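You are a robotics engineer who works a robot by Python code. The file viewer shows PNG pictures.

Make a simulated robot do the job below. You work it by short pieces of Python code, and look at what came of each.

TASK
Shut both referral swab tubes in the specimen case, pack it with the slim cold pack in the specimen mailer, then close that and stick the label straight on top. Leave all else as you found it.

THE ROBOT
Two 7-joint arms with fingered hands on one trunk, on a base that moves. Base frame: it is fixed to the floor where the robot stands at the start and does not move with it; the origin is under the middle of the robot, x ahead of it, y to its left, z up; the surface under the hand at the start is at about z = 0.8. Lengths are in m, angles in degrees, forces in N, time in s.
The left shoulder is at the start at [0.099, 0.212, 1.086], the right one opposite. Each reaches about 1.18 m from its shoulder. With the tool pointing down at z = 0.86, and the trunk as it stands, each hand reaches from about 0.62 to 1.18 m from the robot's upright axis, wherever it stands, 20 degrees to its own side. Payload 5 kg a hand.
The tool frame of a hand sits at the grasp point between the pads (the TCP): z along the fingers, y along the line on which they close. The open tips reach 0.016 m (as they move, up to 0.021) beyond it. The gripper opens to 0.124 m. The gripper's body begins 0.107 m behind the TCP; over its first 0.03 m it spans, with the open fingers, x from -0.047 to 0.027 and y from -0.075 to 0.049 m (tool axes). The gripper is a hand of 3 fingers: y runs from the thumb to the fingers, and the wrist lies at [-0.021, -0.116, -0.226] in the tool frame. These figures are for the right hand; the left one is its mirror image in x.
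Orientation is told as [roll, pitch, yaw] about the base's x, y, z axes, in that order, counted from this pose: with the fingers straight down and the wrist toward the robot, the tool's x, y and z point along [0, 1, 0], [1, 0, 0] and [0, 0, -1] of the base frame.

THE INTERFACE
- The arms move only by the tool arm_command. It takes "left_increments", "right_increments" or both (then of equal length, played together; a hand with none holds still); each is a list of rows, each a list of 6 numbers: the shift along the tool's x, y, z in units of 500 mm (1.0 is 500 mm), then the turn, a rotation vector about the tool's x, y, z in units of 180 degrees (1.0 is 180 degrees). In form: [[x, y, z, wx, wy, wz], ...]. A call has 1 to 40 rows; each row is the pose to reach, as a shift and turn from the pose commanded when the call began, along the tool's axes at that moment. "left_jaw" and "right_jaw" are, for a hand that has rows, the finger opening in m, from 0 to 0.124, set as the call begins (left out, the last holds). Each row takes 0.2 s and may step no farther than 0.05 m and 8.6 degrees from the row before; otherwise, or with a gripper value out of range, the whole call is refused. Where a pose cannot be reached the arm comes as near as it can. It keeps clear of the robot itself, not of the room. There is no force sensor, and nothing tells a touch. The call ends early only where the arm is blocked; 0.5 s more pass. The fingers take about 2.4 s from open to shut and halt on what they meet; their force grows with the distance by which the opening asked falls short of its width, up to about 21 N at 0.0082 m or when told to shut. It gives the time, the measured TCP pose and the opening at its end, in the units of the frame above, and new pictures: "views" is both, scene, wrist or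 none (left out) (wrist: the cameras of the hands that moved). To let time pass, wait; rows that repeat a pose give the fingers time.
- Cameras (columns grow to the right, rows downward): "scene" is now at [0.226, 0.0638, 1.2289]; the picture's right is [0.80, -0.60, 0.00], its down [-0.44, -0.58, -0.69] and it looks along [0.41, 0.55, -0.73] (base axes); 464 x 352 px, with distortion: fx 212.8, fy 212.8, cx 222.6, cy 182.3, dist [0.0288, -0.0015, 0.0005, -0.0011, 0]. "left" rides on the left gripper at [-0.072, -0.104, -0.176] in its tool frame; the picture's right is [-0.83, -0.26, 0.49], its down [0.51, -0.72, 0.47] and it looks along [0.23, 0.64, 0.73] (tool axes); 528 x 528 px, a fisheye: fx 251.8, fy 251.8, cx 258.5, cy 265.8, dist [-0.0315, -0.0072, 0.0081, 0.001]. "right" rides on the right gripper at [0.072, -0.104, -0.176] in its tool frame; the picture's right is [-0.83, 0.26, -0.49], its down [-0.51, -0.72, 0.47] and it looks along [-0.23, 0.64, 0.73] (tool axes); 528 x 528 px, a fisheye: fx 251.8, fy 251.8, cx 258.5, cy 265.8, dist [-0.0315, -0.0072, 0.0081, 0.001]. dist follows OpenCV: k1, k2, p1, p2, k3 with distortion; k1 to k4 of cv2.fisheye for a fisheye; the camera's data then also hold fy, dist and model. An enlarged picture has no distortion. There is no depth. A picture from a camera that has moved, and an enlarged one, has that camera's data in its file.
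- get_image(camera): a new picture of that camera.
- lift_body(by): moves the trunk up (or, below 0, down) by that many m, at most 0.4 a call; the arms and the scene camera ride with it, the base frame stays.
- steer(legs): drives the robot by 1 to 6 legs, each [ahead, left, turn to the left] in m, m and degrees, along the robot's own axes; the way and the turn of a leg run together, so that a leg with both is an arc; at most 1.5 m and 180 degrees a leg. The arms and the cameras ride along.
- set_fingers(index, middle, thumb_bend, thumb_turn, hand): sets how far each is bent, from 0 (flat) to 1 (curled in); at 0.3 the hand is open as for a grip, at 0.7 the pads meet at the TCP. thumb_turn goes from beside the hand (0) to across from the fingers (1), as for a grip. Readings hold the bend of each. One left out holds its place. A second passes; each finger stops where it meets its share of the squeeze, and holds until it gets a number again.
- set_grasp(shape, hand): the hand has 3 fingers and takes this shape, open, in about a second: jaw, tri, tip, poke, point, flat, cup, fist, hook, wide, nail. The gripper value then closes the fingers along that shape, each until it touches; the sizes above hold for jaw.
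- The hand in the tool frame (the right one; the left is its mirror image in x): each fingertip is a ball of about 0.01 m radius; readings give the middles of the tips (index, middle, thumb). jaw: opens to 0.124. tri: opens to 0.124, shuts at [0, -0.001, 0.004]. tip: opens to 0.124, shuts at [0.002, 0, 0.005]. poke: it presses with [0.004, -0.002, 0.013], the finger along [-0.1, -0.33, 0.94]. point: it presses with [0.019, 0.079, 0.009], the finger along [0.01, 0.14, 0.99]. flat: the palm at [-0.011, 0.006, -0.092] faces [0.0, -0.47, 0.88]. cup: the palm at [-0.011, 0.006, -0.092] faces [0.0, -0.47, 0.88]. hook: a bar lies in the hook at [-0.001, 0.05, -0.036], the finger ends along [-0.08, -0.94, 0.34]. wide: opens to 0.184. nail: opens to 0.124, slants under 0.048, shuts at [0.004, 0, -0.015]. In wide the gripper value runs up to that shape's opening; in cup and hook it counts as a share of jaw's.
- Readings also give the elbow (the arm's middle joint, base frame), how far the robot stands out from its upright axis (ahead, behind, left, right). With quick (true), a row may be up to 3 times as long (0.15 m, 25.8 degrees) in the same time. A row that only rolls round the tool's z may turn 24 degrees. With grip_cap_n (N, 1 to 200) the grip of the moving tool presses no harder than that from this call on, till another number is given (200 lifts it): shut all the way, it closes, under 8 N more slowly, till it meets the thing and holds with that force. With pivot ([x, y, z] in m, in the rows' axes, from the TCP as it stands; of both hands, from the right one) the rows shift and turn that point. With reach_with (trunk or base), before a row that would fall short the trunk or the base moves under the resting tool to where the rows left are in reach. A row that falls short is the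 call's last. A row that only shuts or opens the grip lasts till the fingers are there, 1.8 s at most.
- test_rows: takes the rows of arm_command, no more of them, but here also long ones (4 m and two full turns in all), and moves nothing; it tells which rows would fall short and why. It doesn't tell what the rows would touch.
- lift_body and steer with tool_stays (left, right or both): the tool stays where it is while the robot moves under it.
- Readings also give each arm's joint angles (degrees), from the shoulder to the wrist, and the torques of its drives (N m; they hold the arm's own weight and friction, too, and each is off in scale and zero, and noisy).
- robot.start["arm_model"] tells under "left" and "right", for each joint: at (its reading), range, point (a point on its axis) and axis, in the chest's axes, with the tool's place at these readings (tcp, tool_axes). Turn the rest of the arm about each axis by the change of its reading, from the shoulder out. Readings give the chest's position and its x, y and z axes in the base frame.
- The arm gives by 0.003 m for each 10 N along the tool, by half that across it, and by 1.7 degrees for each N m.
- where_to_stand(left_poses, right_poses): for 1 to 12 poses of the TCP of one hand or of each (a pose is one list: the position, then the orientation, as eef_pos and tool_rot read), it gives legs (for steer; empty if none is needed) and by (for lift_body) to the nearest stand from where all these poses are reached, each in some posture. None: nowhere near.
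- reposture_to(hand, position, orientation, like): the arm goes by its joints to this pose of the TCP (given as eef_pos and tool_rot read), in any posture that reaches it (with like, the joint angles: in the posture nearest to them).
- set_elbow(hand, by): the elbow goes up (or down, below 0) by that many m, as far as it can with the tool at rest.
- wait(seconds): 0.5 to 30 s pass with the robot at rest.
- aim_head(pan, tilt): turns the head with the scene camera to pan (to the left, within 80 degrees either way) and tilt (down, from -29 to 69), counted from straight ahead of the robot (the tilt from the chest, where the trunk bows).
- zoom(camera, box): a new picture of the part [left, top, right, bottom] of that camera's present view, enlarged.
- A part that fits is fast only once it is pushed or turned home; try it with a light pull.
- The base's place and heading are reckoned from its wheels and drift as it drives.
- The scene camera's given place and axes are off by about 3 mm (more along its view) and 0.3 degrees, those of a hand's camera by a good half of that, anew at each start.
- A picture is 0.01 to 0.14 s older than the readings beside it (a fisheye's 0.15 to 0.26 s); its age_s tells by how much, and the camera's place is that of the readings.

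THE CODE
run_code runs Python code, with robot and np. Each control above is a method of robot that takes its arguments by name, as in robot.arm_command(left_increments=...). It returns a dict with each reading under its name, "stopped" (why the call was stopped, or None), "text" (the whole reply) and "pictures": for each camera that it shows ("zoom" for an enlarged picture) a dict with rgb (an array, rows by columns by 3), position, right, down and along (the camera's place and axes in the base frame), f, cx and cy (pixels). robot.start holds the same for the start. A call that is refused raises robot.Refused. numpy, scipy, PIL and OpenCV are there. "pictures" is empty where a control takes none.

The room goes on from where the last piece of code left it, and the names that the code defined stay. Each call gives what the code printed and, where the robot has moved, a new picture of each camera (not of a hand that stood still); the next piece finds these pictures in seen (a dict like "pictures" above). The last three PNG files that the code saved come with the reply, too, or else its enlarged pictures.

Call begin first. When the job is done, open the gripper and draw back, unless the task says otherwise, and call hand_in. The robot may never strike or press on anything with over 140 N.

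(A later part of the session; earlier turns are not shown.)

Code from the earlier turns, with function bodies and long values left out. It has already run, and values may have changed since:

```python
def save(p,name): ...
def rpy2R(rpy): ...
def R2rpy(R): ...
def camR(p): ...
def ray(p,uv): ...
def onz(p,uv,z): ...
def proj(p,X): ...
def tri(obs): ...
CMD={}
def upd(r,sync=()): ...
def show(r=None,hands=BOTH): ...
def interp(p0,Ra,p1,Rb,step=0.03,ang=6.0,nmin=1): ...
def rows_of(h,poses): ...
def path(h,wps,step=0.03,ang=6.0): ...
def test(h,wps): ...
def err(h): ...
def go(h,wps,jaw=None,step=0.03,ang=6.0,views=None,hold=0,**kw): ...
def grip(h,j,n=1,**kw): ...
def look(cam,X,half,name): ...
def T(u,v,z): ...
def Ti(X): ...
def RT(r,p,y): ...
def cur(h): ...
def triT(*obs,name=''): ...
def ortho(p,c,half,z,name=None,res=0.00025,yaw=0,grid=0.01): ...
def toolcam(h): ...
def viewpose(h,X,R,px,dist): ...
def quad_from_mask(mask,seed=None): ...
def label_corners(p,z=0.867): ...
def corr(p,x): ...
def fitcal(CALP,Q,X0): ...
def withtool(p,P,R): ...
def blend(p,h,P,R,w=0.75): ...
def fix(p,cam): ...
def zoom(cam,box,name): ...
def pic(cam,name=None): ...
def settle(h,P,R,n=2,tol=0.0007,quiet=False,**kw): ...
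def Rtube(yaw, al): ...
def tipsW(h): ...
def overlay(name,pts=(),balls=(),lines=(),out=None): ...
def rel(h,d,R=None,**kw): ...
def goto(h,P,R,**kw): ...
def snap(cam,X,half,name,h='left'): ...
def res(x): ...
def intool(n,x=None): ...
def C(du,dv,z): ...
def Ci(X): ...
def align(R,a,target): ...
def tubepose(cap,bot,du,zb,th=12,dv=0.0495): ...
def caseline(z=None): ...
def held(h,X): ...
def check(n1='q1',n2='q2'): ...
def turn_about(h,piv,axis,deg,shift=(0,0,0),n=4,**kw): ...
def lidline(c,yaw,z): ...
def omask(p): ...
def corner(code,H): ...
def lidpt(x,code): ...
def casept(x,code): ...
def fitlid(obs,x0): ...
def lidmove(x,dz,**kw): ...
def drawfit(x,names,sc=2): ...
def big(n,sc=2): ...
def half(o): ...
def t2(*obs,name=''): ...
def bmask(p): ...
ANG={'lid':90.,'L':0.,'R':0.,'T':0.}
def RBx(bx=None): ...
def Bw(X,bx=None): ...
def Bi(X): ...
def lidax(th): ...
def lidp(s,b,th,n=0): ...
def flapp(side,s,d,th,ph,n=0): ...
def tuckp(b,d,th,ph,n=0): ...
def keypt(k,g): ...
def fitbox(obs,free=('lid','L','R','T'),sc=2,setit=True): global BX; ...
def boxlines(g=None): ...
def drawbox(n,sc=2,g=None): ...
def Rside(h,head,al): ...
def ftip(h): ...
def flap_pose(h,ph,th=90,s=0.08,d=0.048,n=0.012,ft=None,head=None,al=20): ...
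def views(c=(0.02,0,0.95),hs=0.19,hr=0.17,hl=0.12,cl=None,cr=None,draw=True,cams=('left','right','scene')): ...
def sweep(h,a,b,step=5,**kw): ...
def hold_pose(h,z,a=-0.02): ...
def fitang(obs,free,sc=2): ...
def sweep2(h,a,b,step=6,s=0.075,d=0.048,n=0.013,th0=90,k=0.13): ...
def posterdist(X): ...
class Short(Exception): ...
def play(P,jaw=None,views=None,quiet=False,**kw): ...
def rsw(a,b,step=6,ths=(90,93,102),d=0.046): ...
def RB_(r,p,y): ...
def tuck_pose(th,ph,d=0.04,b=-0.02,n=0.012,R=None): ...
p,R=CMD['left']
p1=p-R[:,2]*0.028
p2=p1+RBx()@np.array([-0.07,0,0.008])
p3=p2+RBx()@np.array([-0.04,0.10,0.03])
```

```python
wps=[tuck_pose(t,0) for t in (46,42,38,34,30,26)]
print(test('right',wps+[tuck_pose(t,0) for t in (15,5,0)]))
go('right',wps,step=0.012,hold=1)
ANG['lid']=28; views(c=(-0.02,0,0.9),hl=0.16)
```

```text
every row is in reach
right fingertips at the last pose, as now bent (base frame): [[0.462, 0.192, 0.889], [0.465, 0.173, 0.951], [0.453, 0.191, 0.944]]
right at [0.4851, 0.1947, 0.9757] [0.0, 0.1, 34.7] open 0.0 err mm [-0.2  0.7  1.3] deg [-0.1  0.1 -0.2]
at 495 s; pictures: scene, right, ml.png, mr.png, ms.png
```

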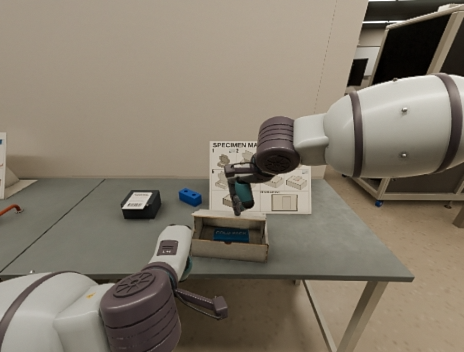

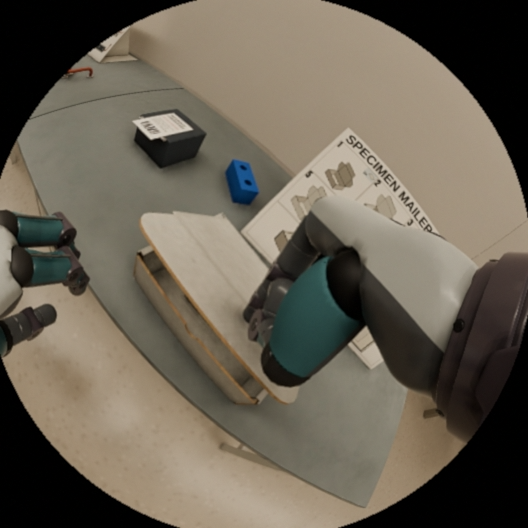

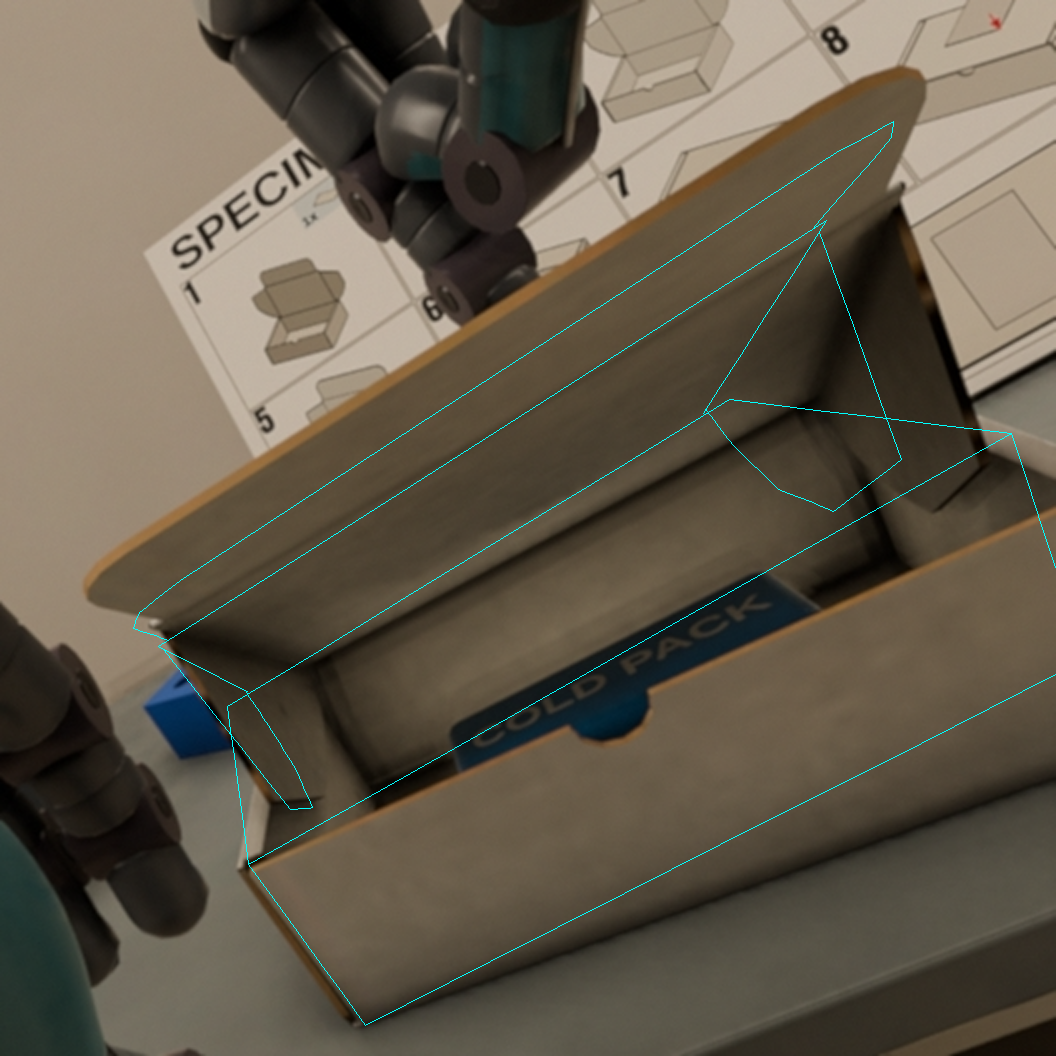

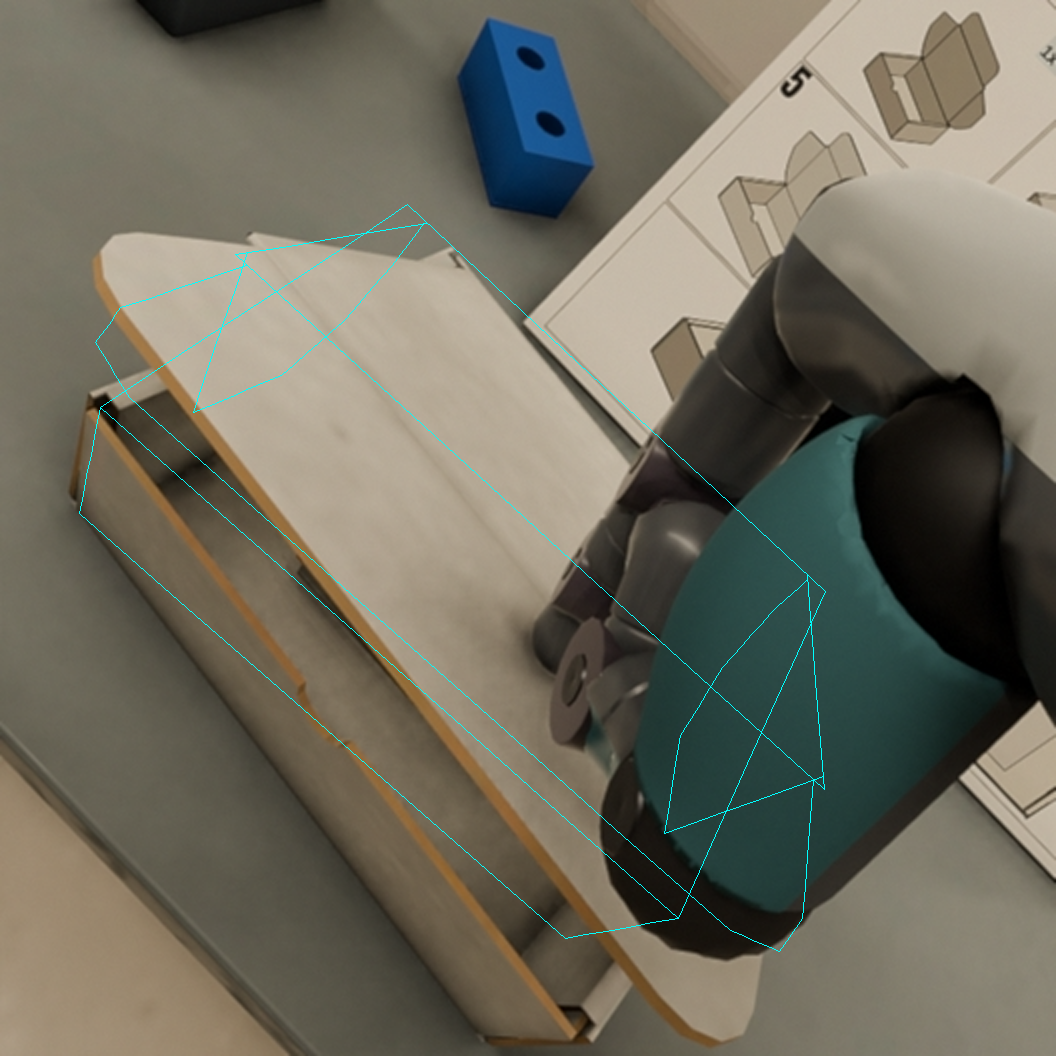

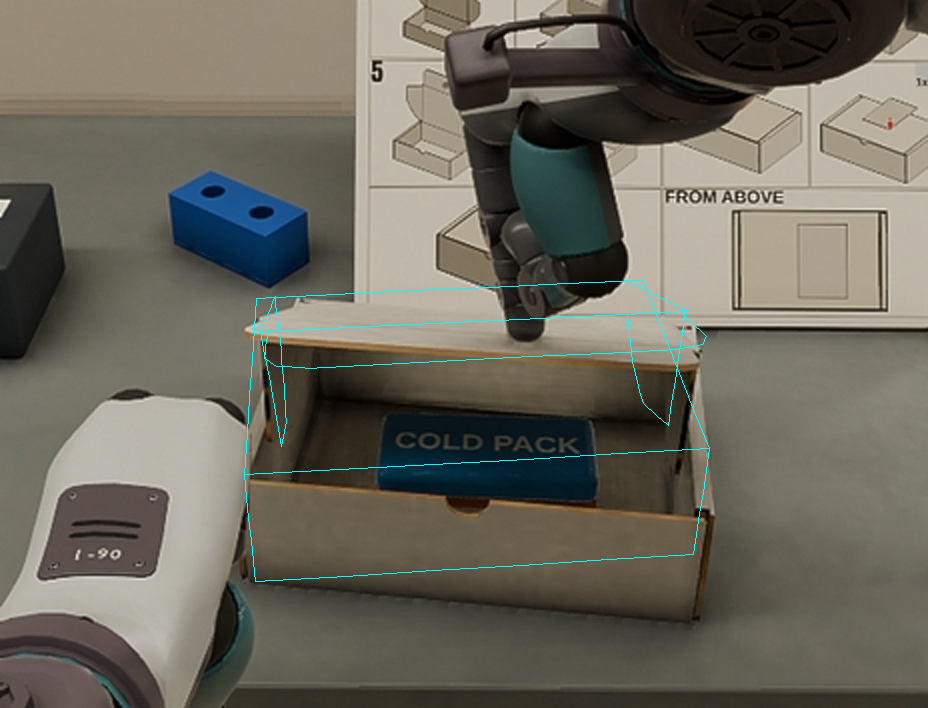

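```python
ANG['lid']=31; ANG['T']=2
fitbox({'ms':{'ftL':(243,477),'ftR':(714,512),'fbR':(700,621),'fbL':(243,578),'notchL':(446,497),'notchR':(490,501)},
        'mr':{'ftL':(88,394),'ftR':(590,1042),'fbL':(72,497),'notchL':(303,690),'notchR':(345,745),'lidL':(250,238),'btL':(453,249)},
        'ml':{'ftL':(238,868),'fbL':(354,1021),'notchL':(571,725),'notchR':(649,690),'lidL':(155,622),'lidR':(902,187)}},free=('lid',))
for n in ('ml','mr','ms'): drawbox(n)
print(Ti(Bw([-0.0775,-0.1195,0.8])),Ti(Bw([-0.0775,0.1195,0.8])), Bi(tipsW('right')[0]))
```

```text
box [ 0.5847  0.0787 -7.2775] {'lid': 31.2, 'L': 96.0, 'R': 95.2, 'T': 2.0} rms mm 1.8 max 4.2
[ 0.4926 -0.03    0.8   ] [0.5229 0.2071 0.8   ] [-0.0607 -0.0237  0.9712]
at 495 s; pictures: ml.png, mr.png, ms.png
```

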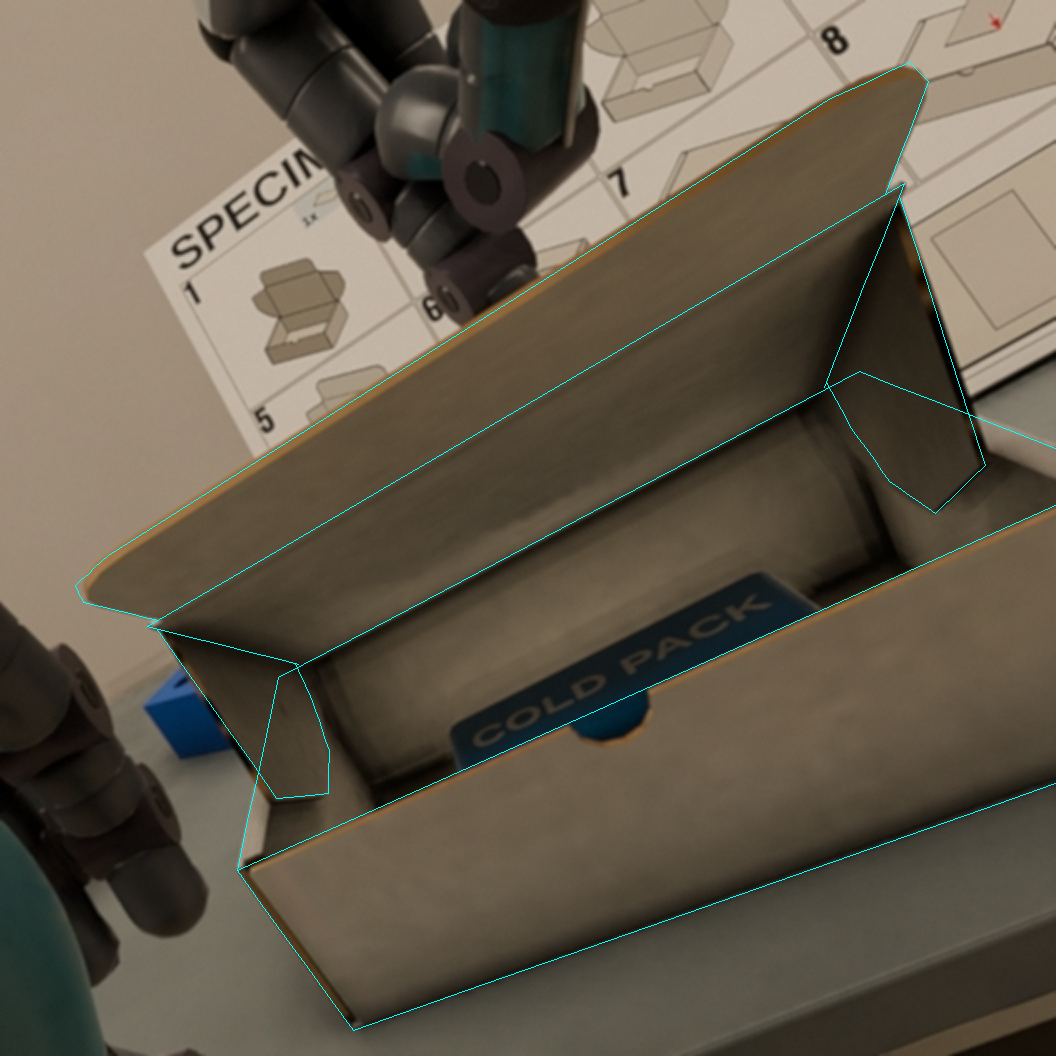

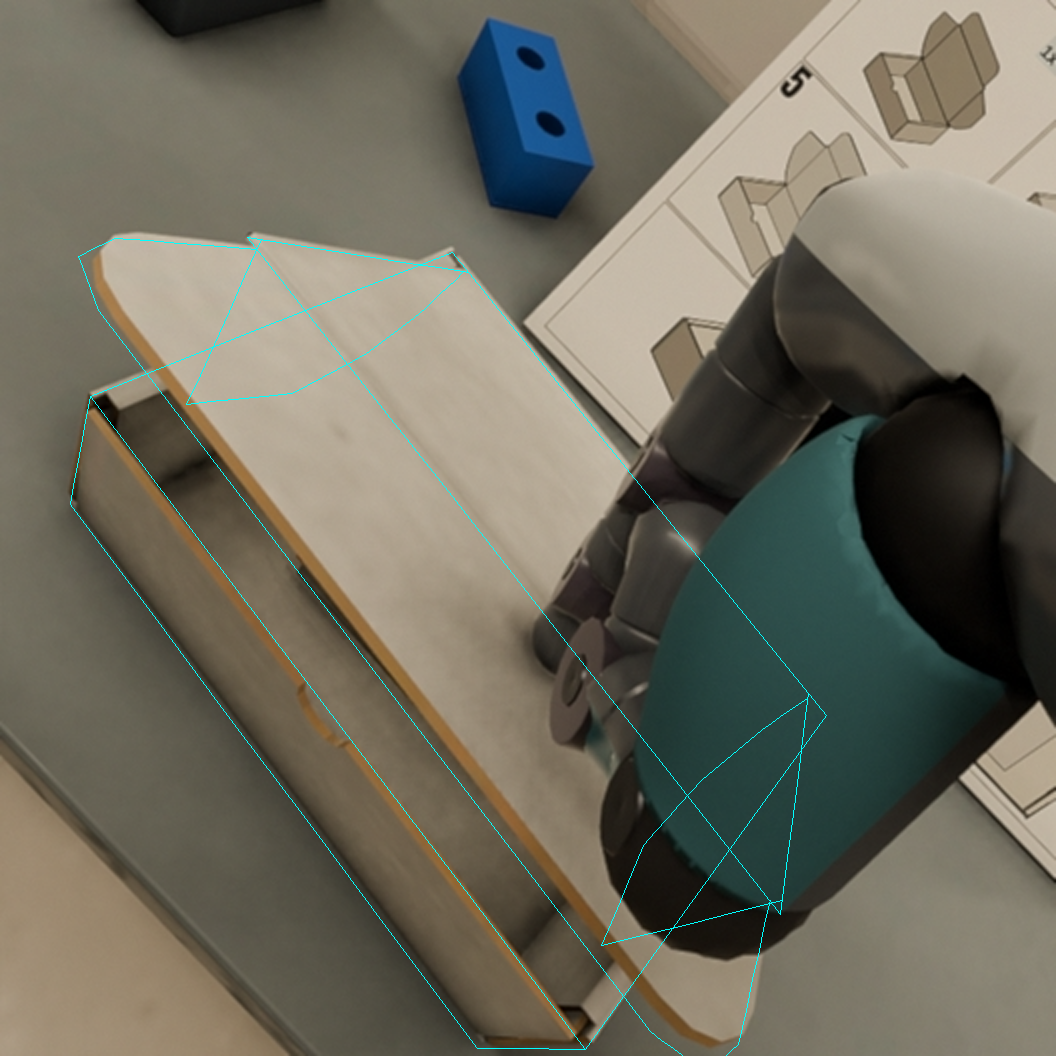

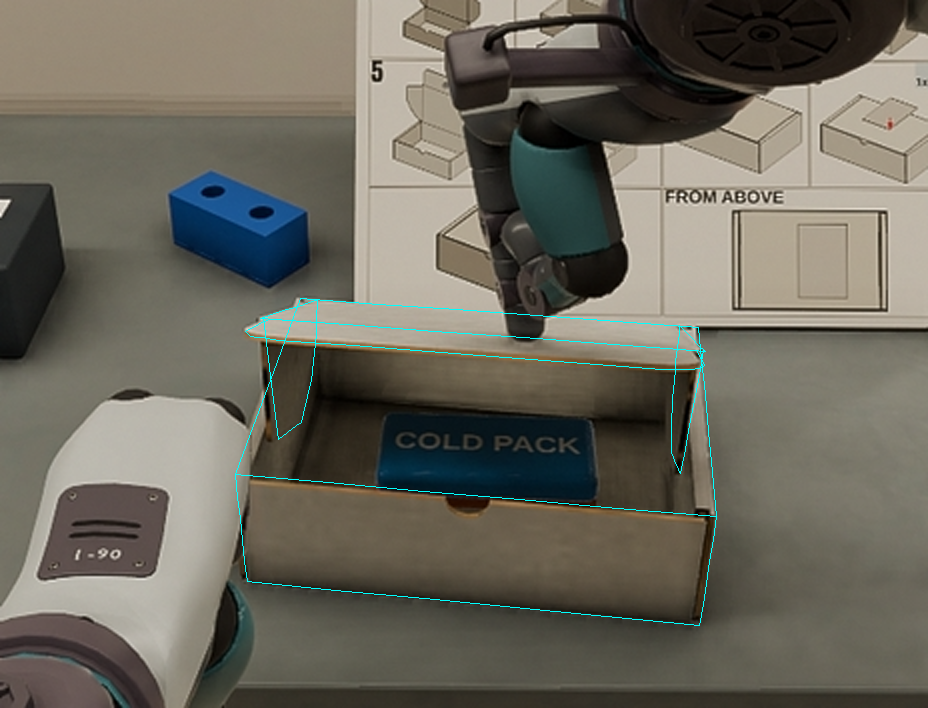

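```python
p,R=CMD['right']
go('right',[(p+np.array([0,0,-0.078]),R)],step=0.008,hold=1)
print(Bi(tipsW('right')[0]))
ANG['lid']=3; views(c=(-0.02,0,0.87),hl=0.17)
```

```text
right at [0.4841, 0.1961, 0.8965] [0.0, 0.1, 34.8] open 0.0 err mm [-1.2  2.1  0.1] deg [-0.1  0.1 -0.1]
[-0.0616 -0.0226  0.8918]
at 498 s; pictures: scene, right, ml.png, mr.png, ms.png
```

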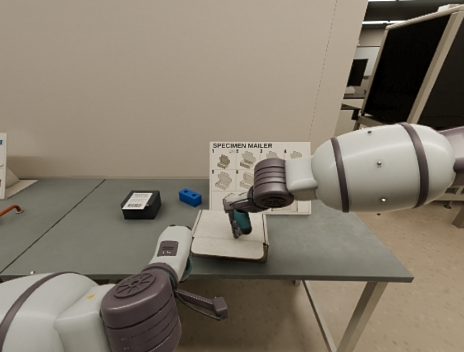

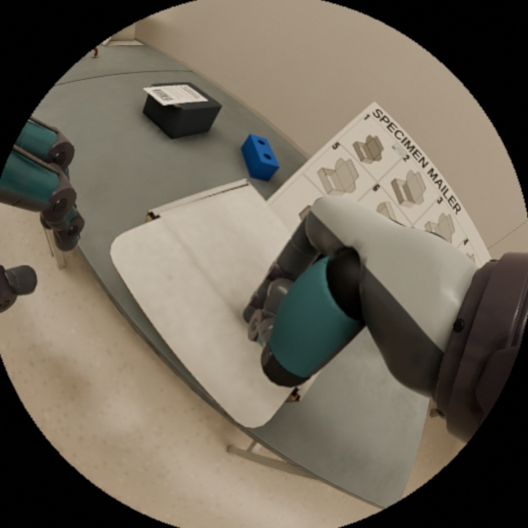

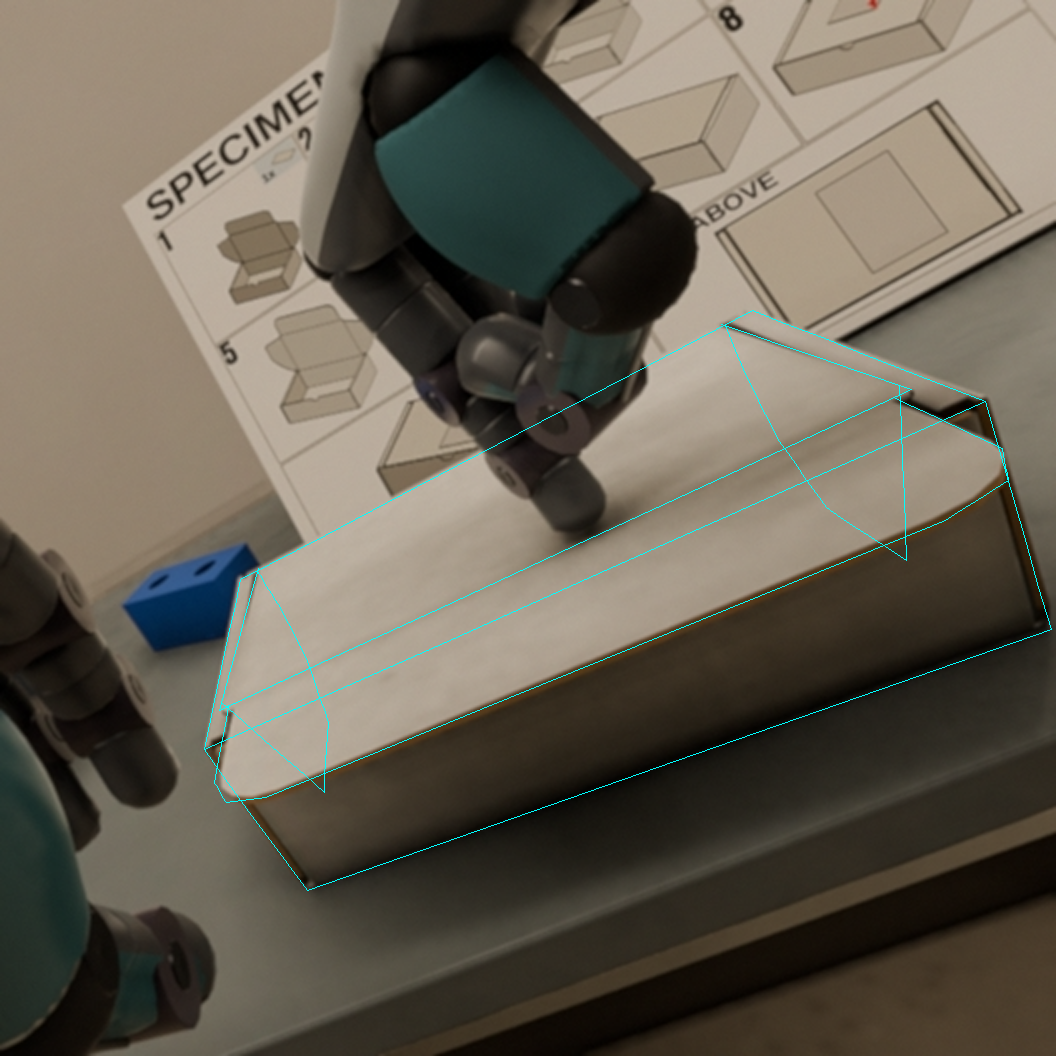

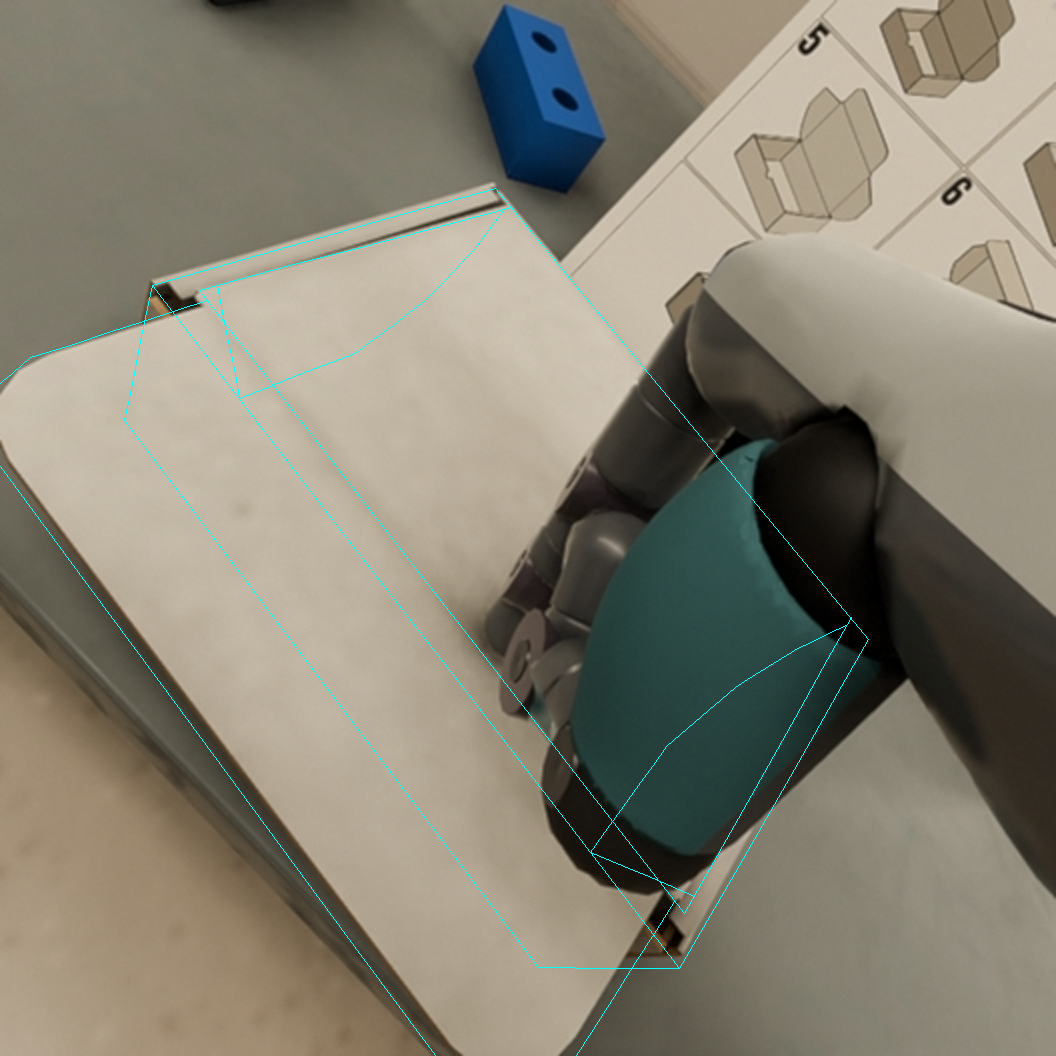

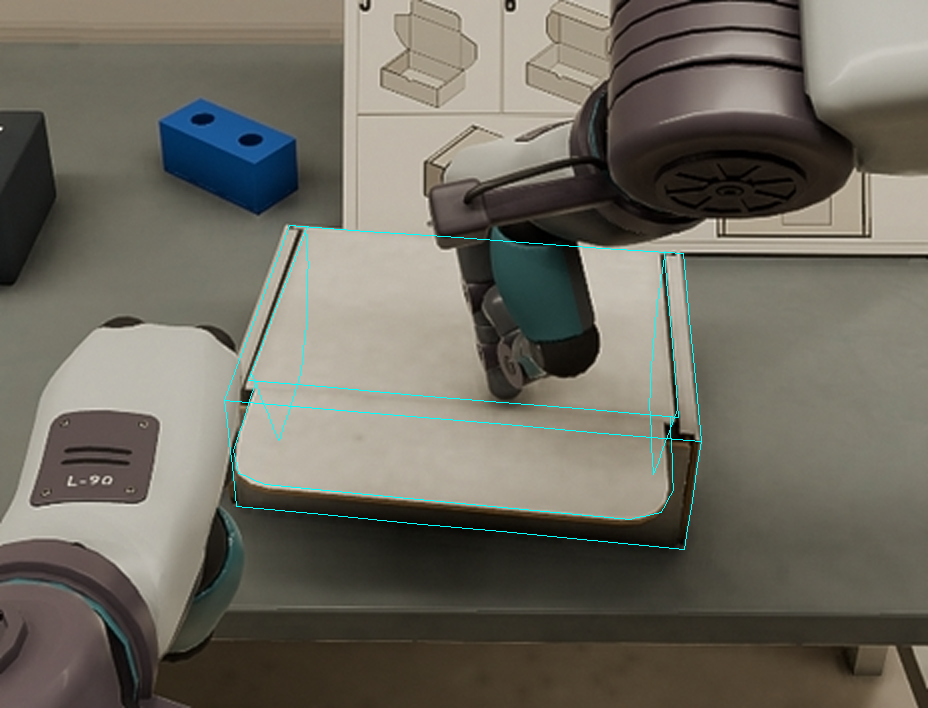

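```python
Rh=RB_(0,0,-85.4)
p,R=CMD['left']
w=[(p+np.array([0,0,0.05])+RBx()@np.array([0.04,0.06,0]),RB_(0,-15,-15)),(Bw([-0.02,0.24,0.99]),RB_(0,0,-55)),(Bw([0.078,0.17,0.97]),Rh),(Bw([0.082,0.02,0.925]),Rh)]
print(test('left',w))
```

```text
every row is in reach
left fingertips at the last pose, as now bent (base frame): [[0.617, 0.241, 0.919], [0.641, 0.247, 0.919], [0.615, 0.288, 0.92]]
at 498 s; pictures: scene
```

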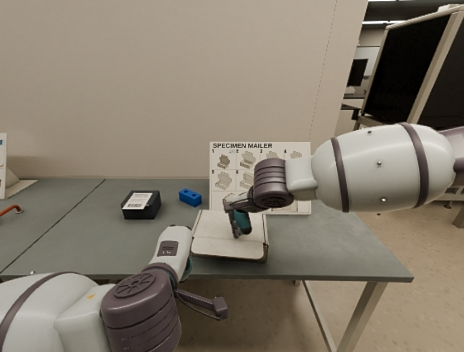

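```python
go('left',w[:3],jaw=0.08,step=0.035,ang=7)
go('left',w[3:],step=0.025,hold=1)
print(Bi(tipsW('left')[0]),Bi(tipsW('left')[1]),Bi(tipsW('left')[2])); show()
views(c=(0.0,0,0.87),hl=0.17,hr=0.17)
```

```text
left at [0.595, 0.4147, 0.9668] [0.2, -0.3, -77.1] open 0.079 err mm [-0.2  3.2 -3.2] deg [-0.2 -0.3  0.1]
left at [0.6217, 0.2632, 0.9244] [0.0, -0.1, -77.1] open 0.079 err mm [ 1.1 -0.4 -0.6] deg [-0.1 -0.   0.1]
[ 0.0772 -0.0313  0.9191] [ 0.1031 -0.029   0.9191] [0.0788 0.0706 0.9205]
t 504.3 stopped None base [-0.2381, 0.0412, 15.6]
  left [0.6217, 0.2632, 0.9244] [0.0, -0.1, -77.1] open 0.079 J [112.2, 18.5, -67.5, 58.8, 101.8, -79.4, -56.0] elb [0.2011, 0.507, 1.078]
  right [0.484, 0.1964, 0.8963] [0.0, 0.1, 34.7] open 0.0 J [142.0, 38.5, -117.4, 114.1, 61.3, -51.6, 69.9] elb [0.3342, -0.3042, 1.2644]
at 504 s; pictures: scene, left, ml.png, mr.png, ms.png
```

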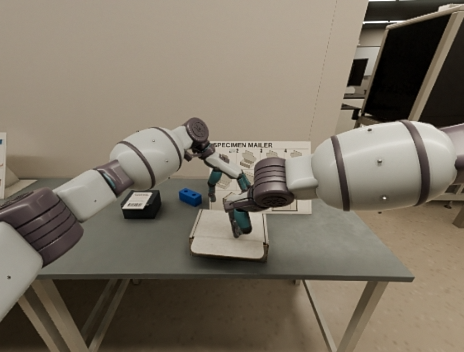

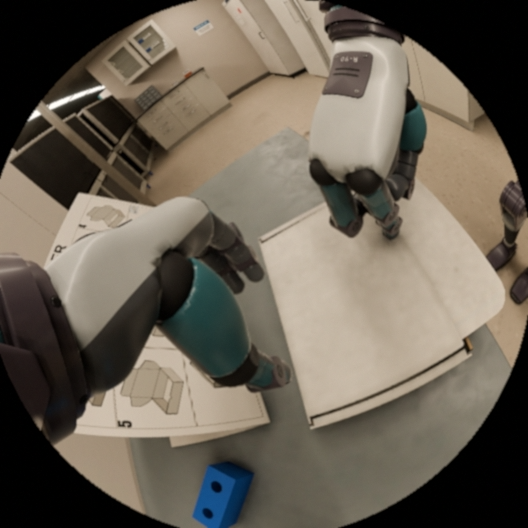

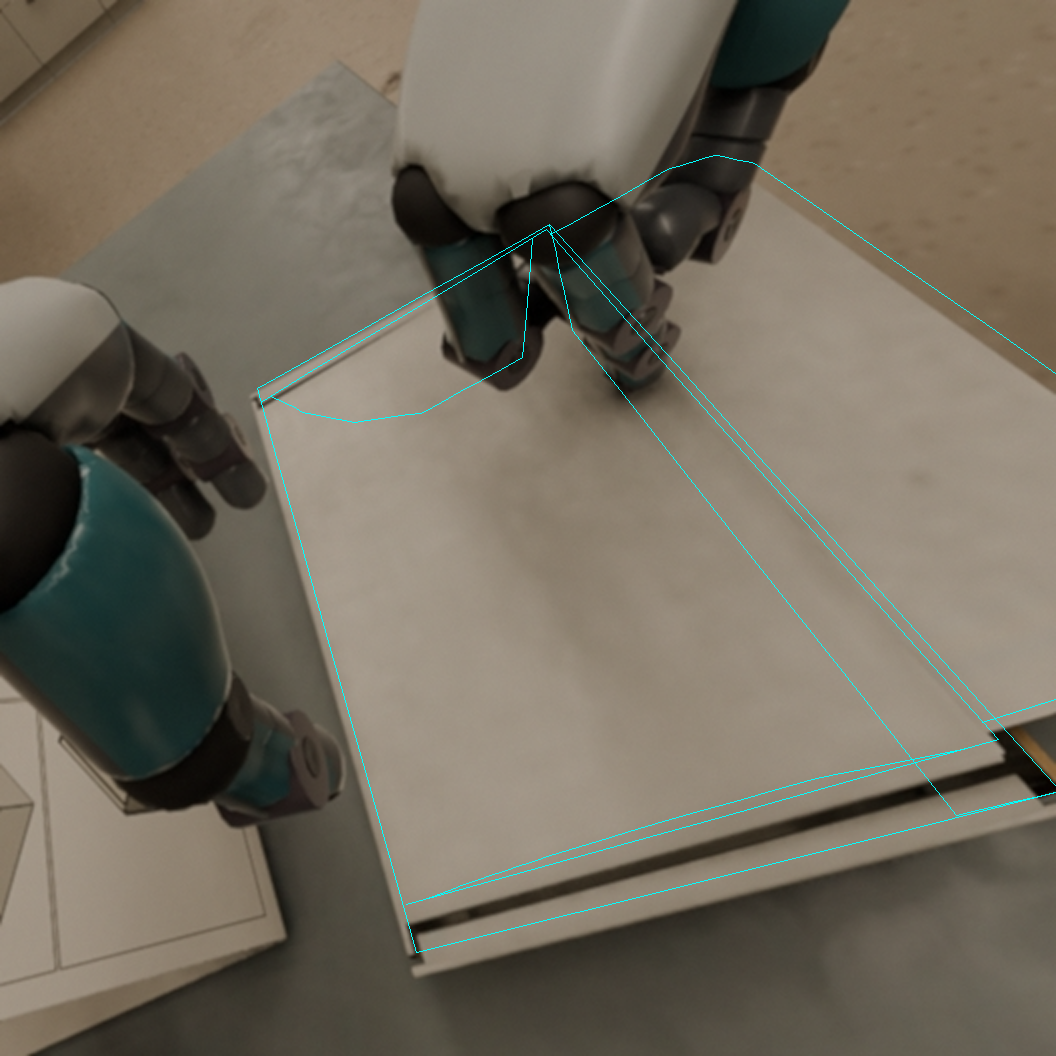

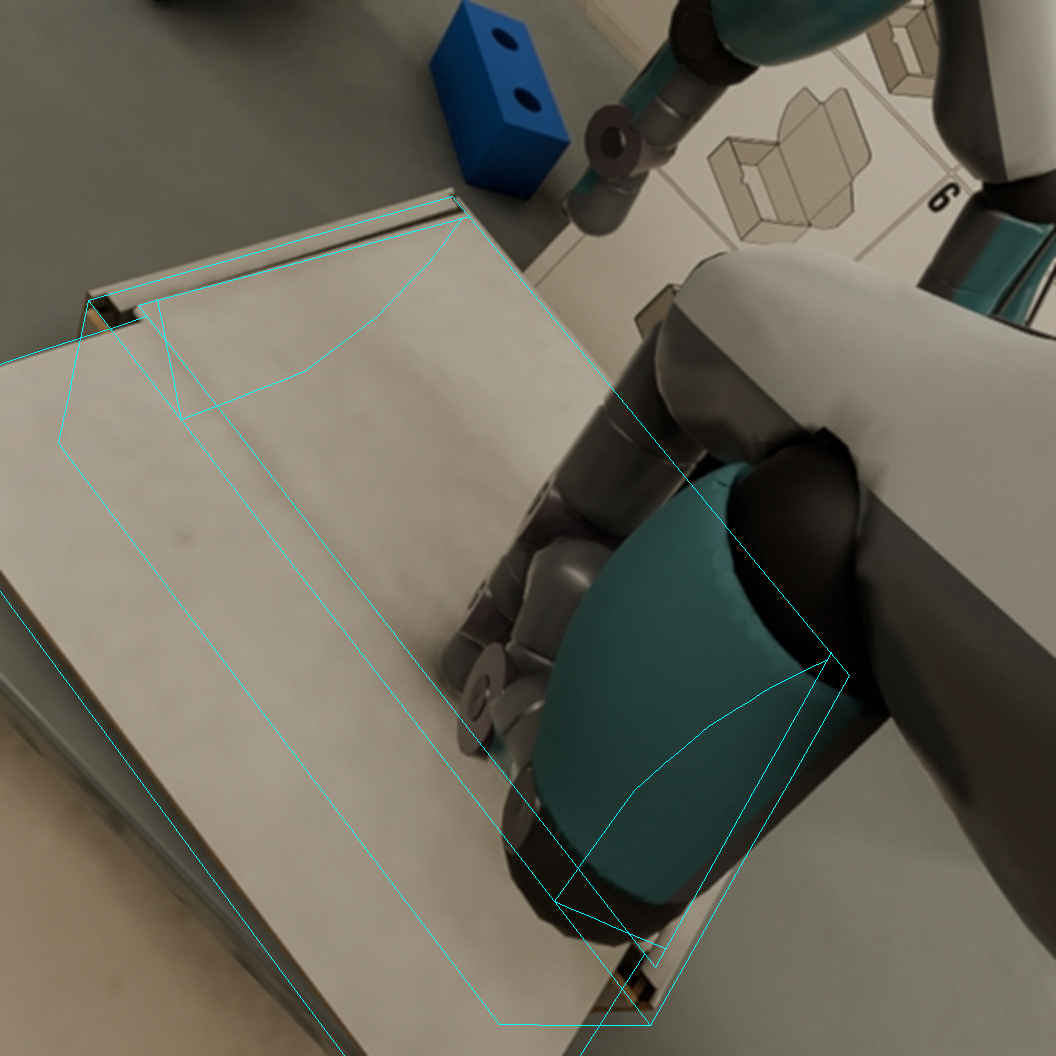

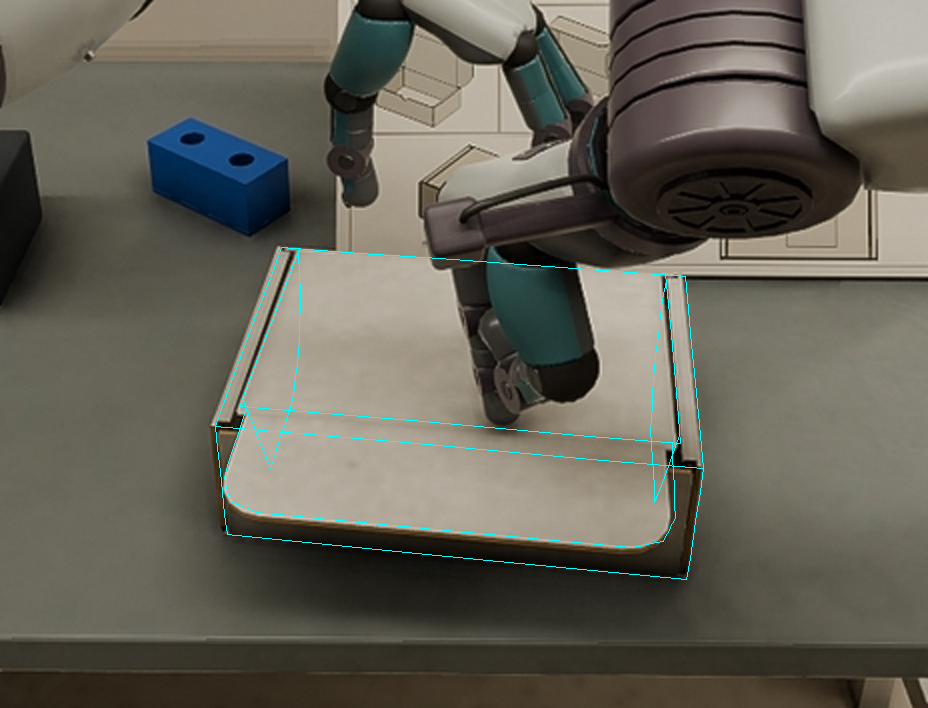

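```python
ANG['lid']=1.5
fitbox({'ms':{'ftL':(212,425),'ftR':(699,465),'btL':(278,246),'btR':(683,275),'fbR':(685,575),'fbL':(222,531)},
        'mr':{'ftL':(87,294),'ftR':(657,1009),'btL':(452,189)},
        'ml':{'btL':(414,973),'btR':(250,397)}},free=())
print(Bi(tipsW('left')[0]),Bi(tipsW('left')[2]))
Rh=RB_(0,0,-86.0)
goto('left',Bw([0.0822,0.02,0.90]),Rh,step=0.012)
print(Bi(tipsW('left')[0]),Bi(tipsW('left')[2]))
look('left',Bw([0.076,0.02,0.88]),0.08,'a'); overlay('a',lines=[Bw(np.array([[0.076,-0.1,0.8775],[0.076,0.1,0.8775]]))])
```

```text
box [ 0.5873  0.0806 -6.8517] {'lid': 1.5, 'L': 96.0, 'R': 95.2, 'T': 2.0} rms mm 0.9 max 2.2
[ 0.0746 -0.034   0.9191] [0.077  0.0678 0.9205]
left at [0.6218, 0.2703, 0.8985] [0.1, -0.2, -77.1] open 0.079 err mm [ 0.2  3.2 -2.1] deg [-0.3 -0.2  0.3]
[ 0.0758 -0.0271  0.8933] [0.0781 0.0748 0.8945]
at 506 s; pictures: scene, left, a.png
```

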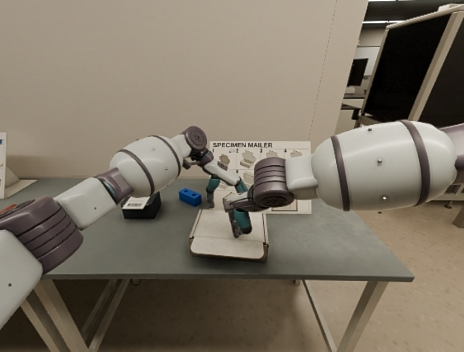

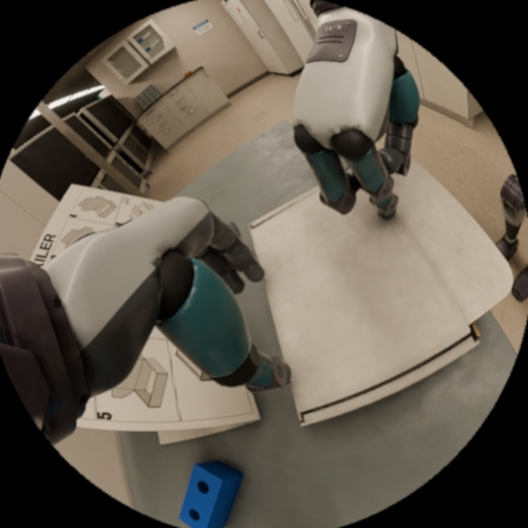

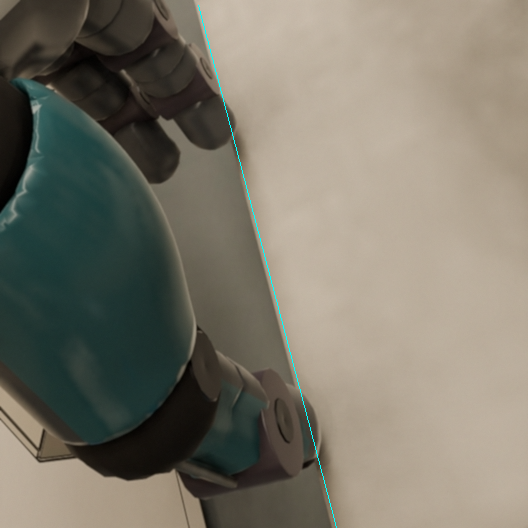

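```python
rel('left',RBx()@np.array([0.001,0,-0.009]),step=0.004,hold=1)
print(Bi(tipsW('left')[0]),Bi(tipsW('left')[2]))
rel('right',np.array([0,0,0.07]),step=0.012,hold=2)
print(Bi(tipsW('right')[0]))
views(c=(-0.03,0,0.88),hl=0.17,hr=0.17)
```

```text
left at [0.6224, 0.2694, 0.892] [0.0, -0.2, -77.1] open 0.0791 err mm [-0.2  2.1  0.4] deg [-0.3 -0.1  0.3]
[ 0.0762 -0.028   0.8868] [0.0786 0.0738 0.888 ]
right at [0.4826, 0.1943, 0.9664] [0.0, 0.1, 34.7] open 0.0 err mm [-2.7  0.3  0. ] deg [-0.1  0.1 -0.2]
[-0.067  -0.0259  0.9625]
at 509 s; pictures: scene, right, left, ml.png, mr.png, ms.png
```

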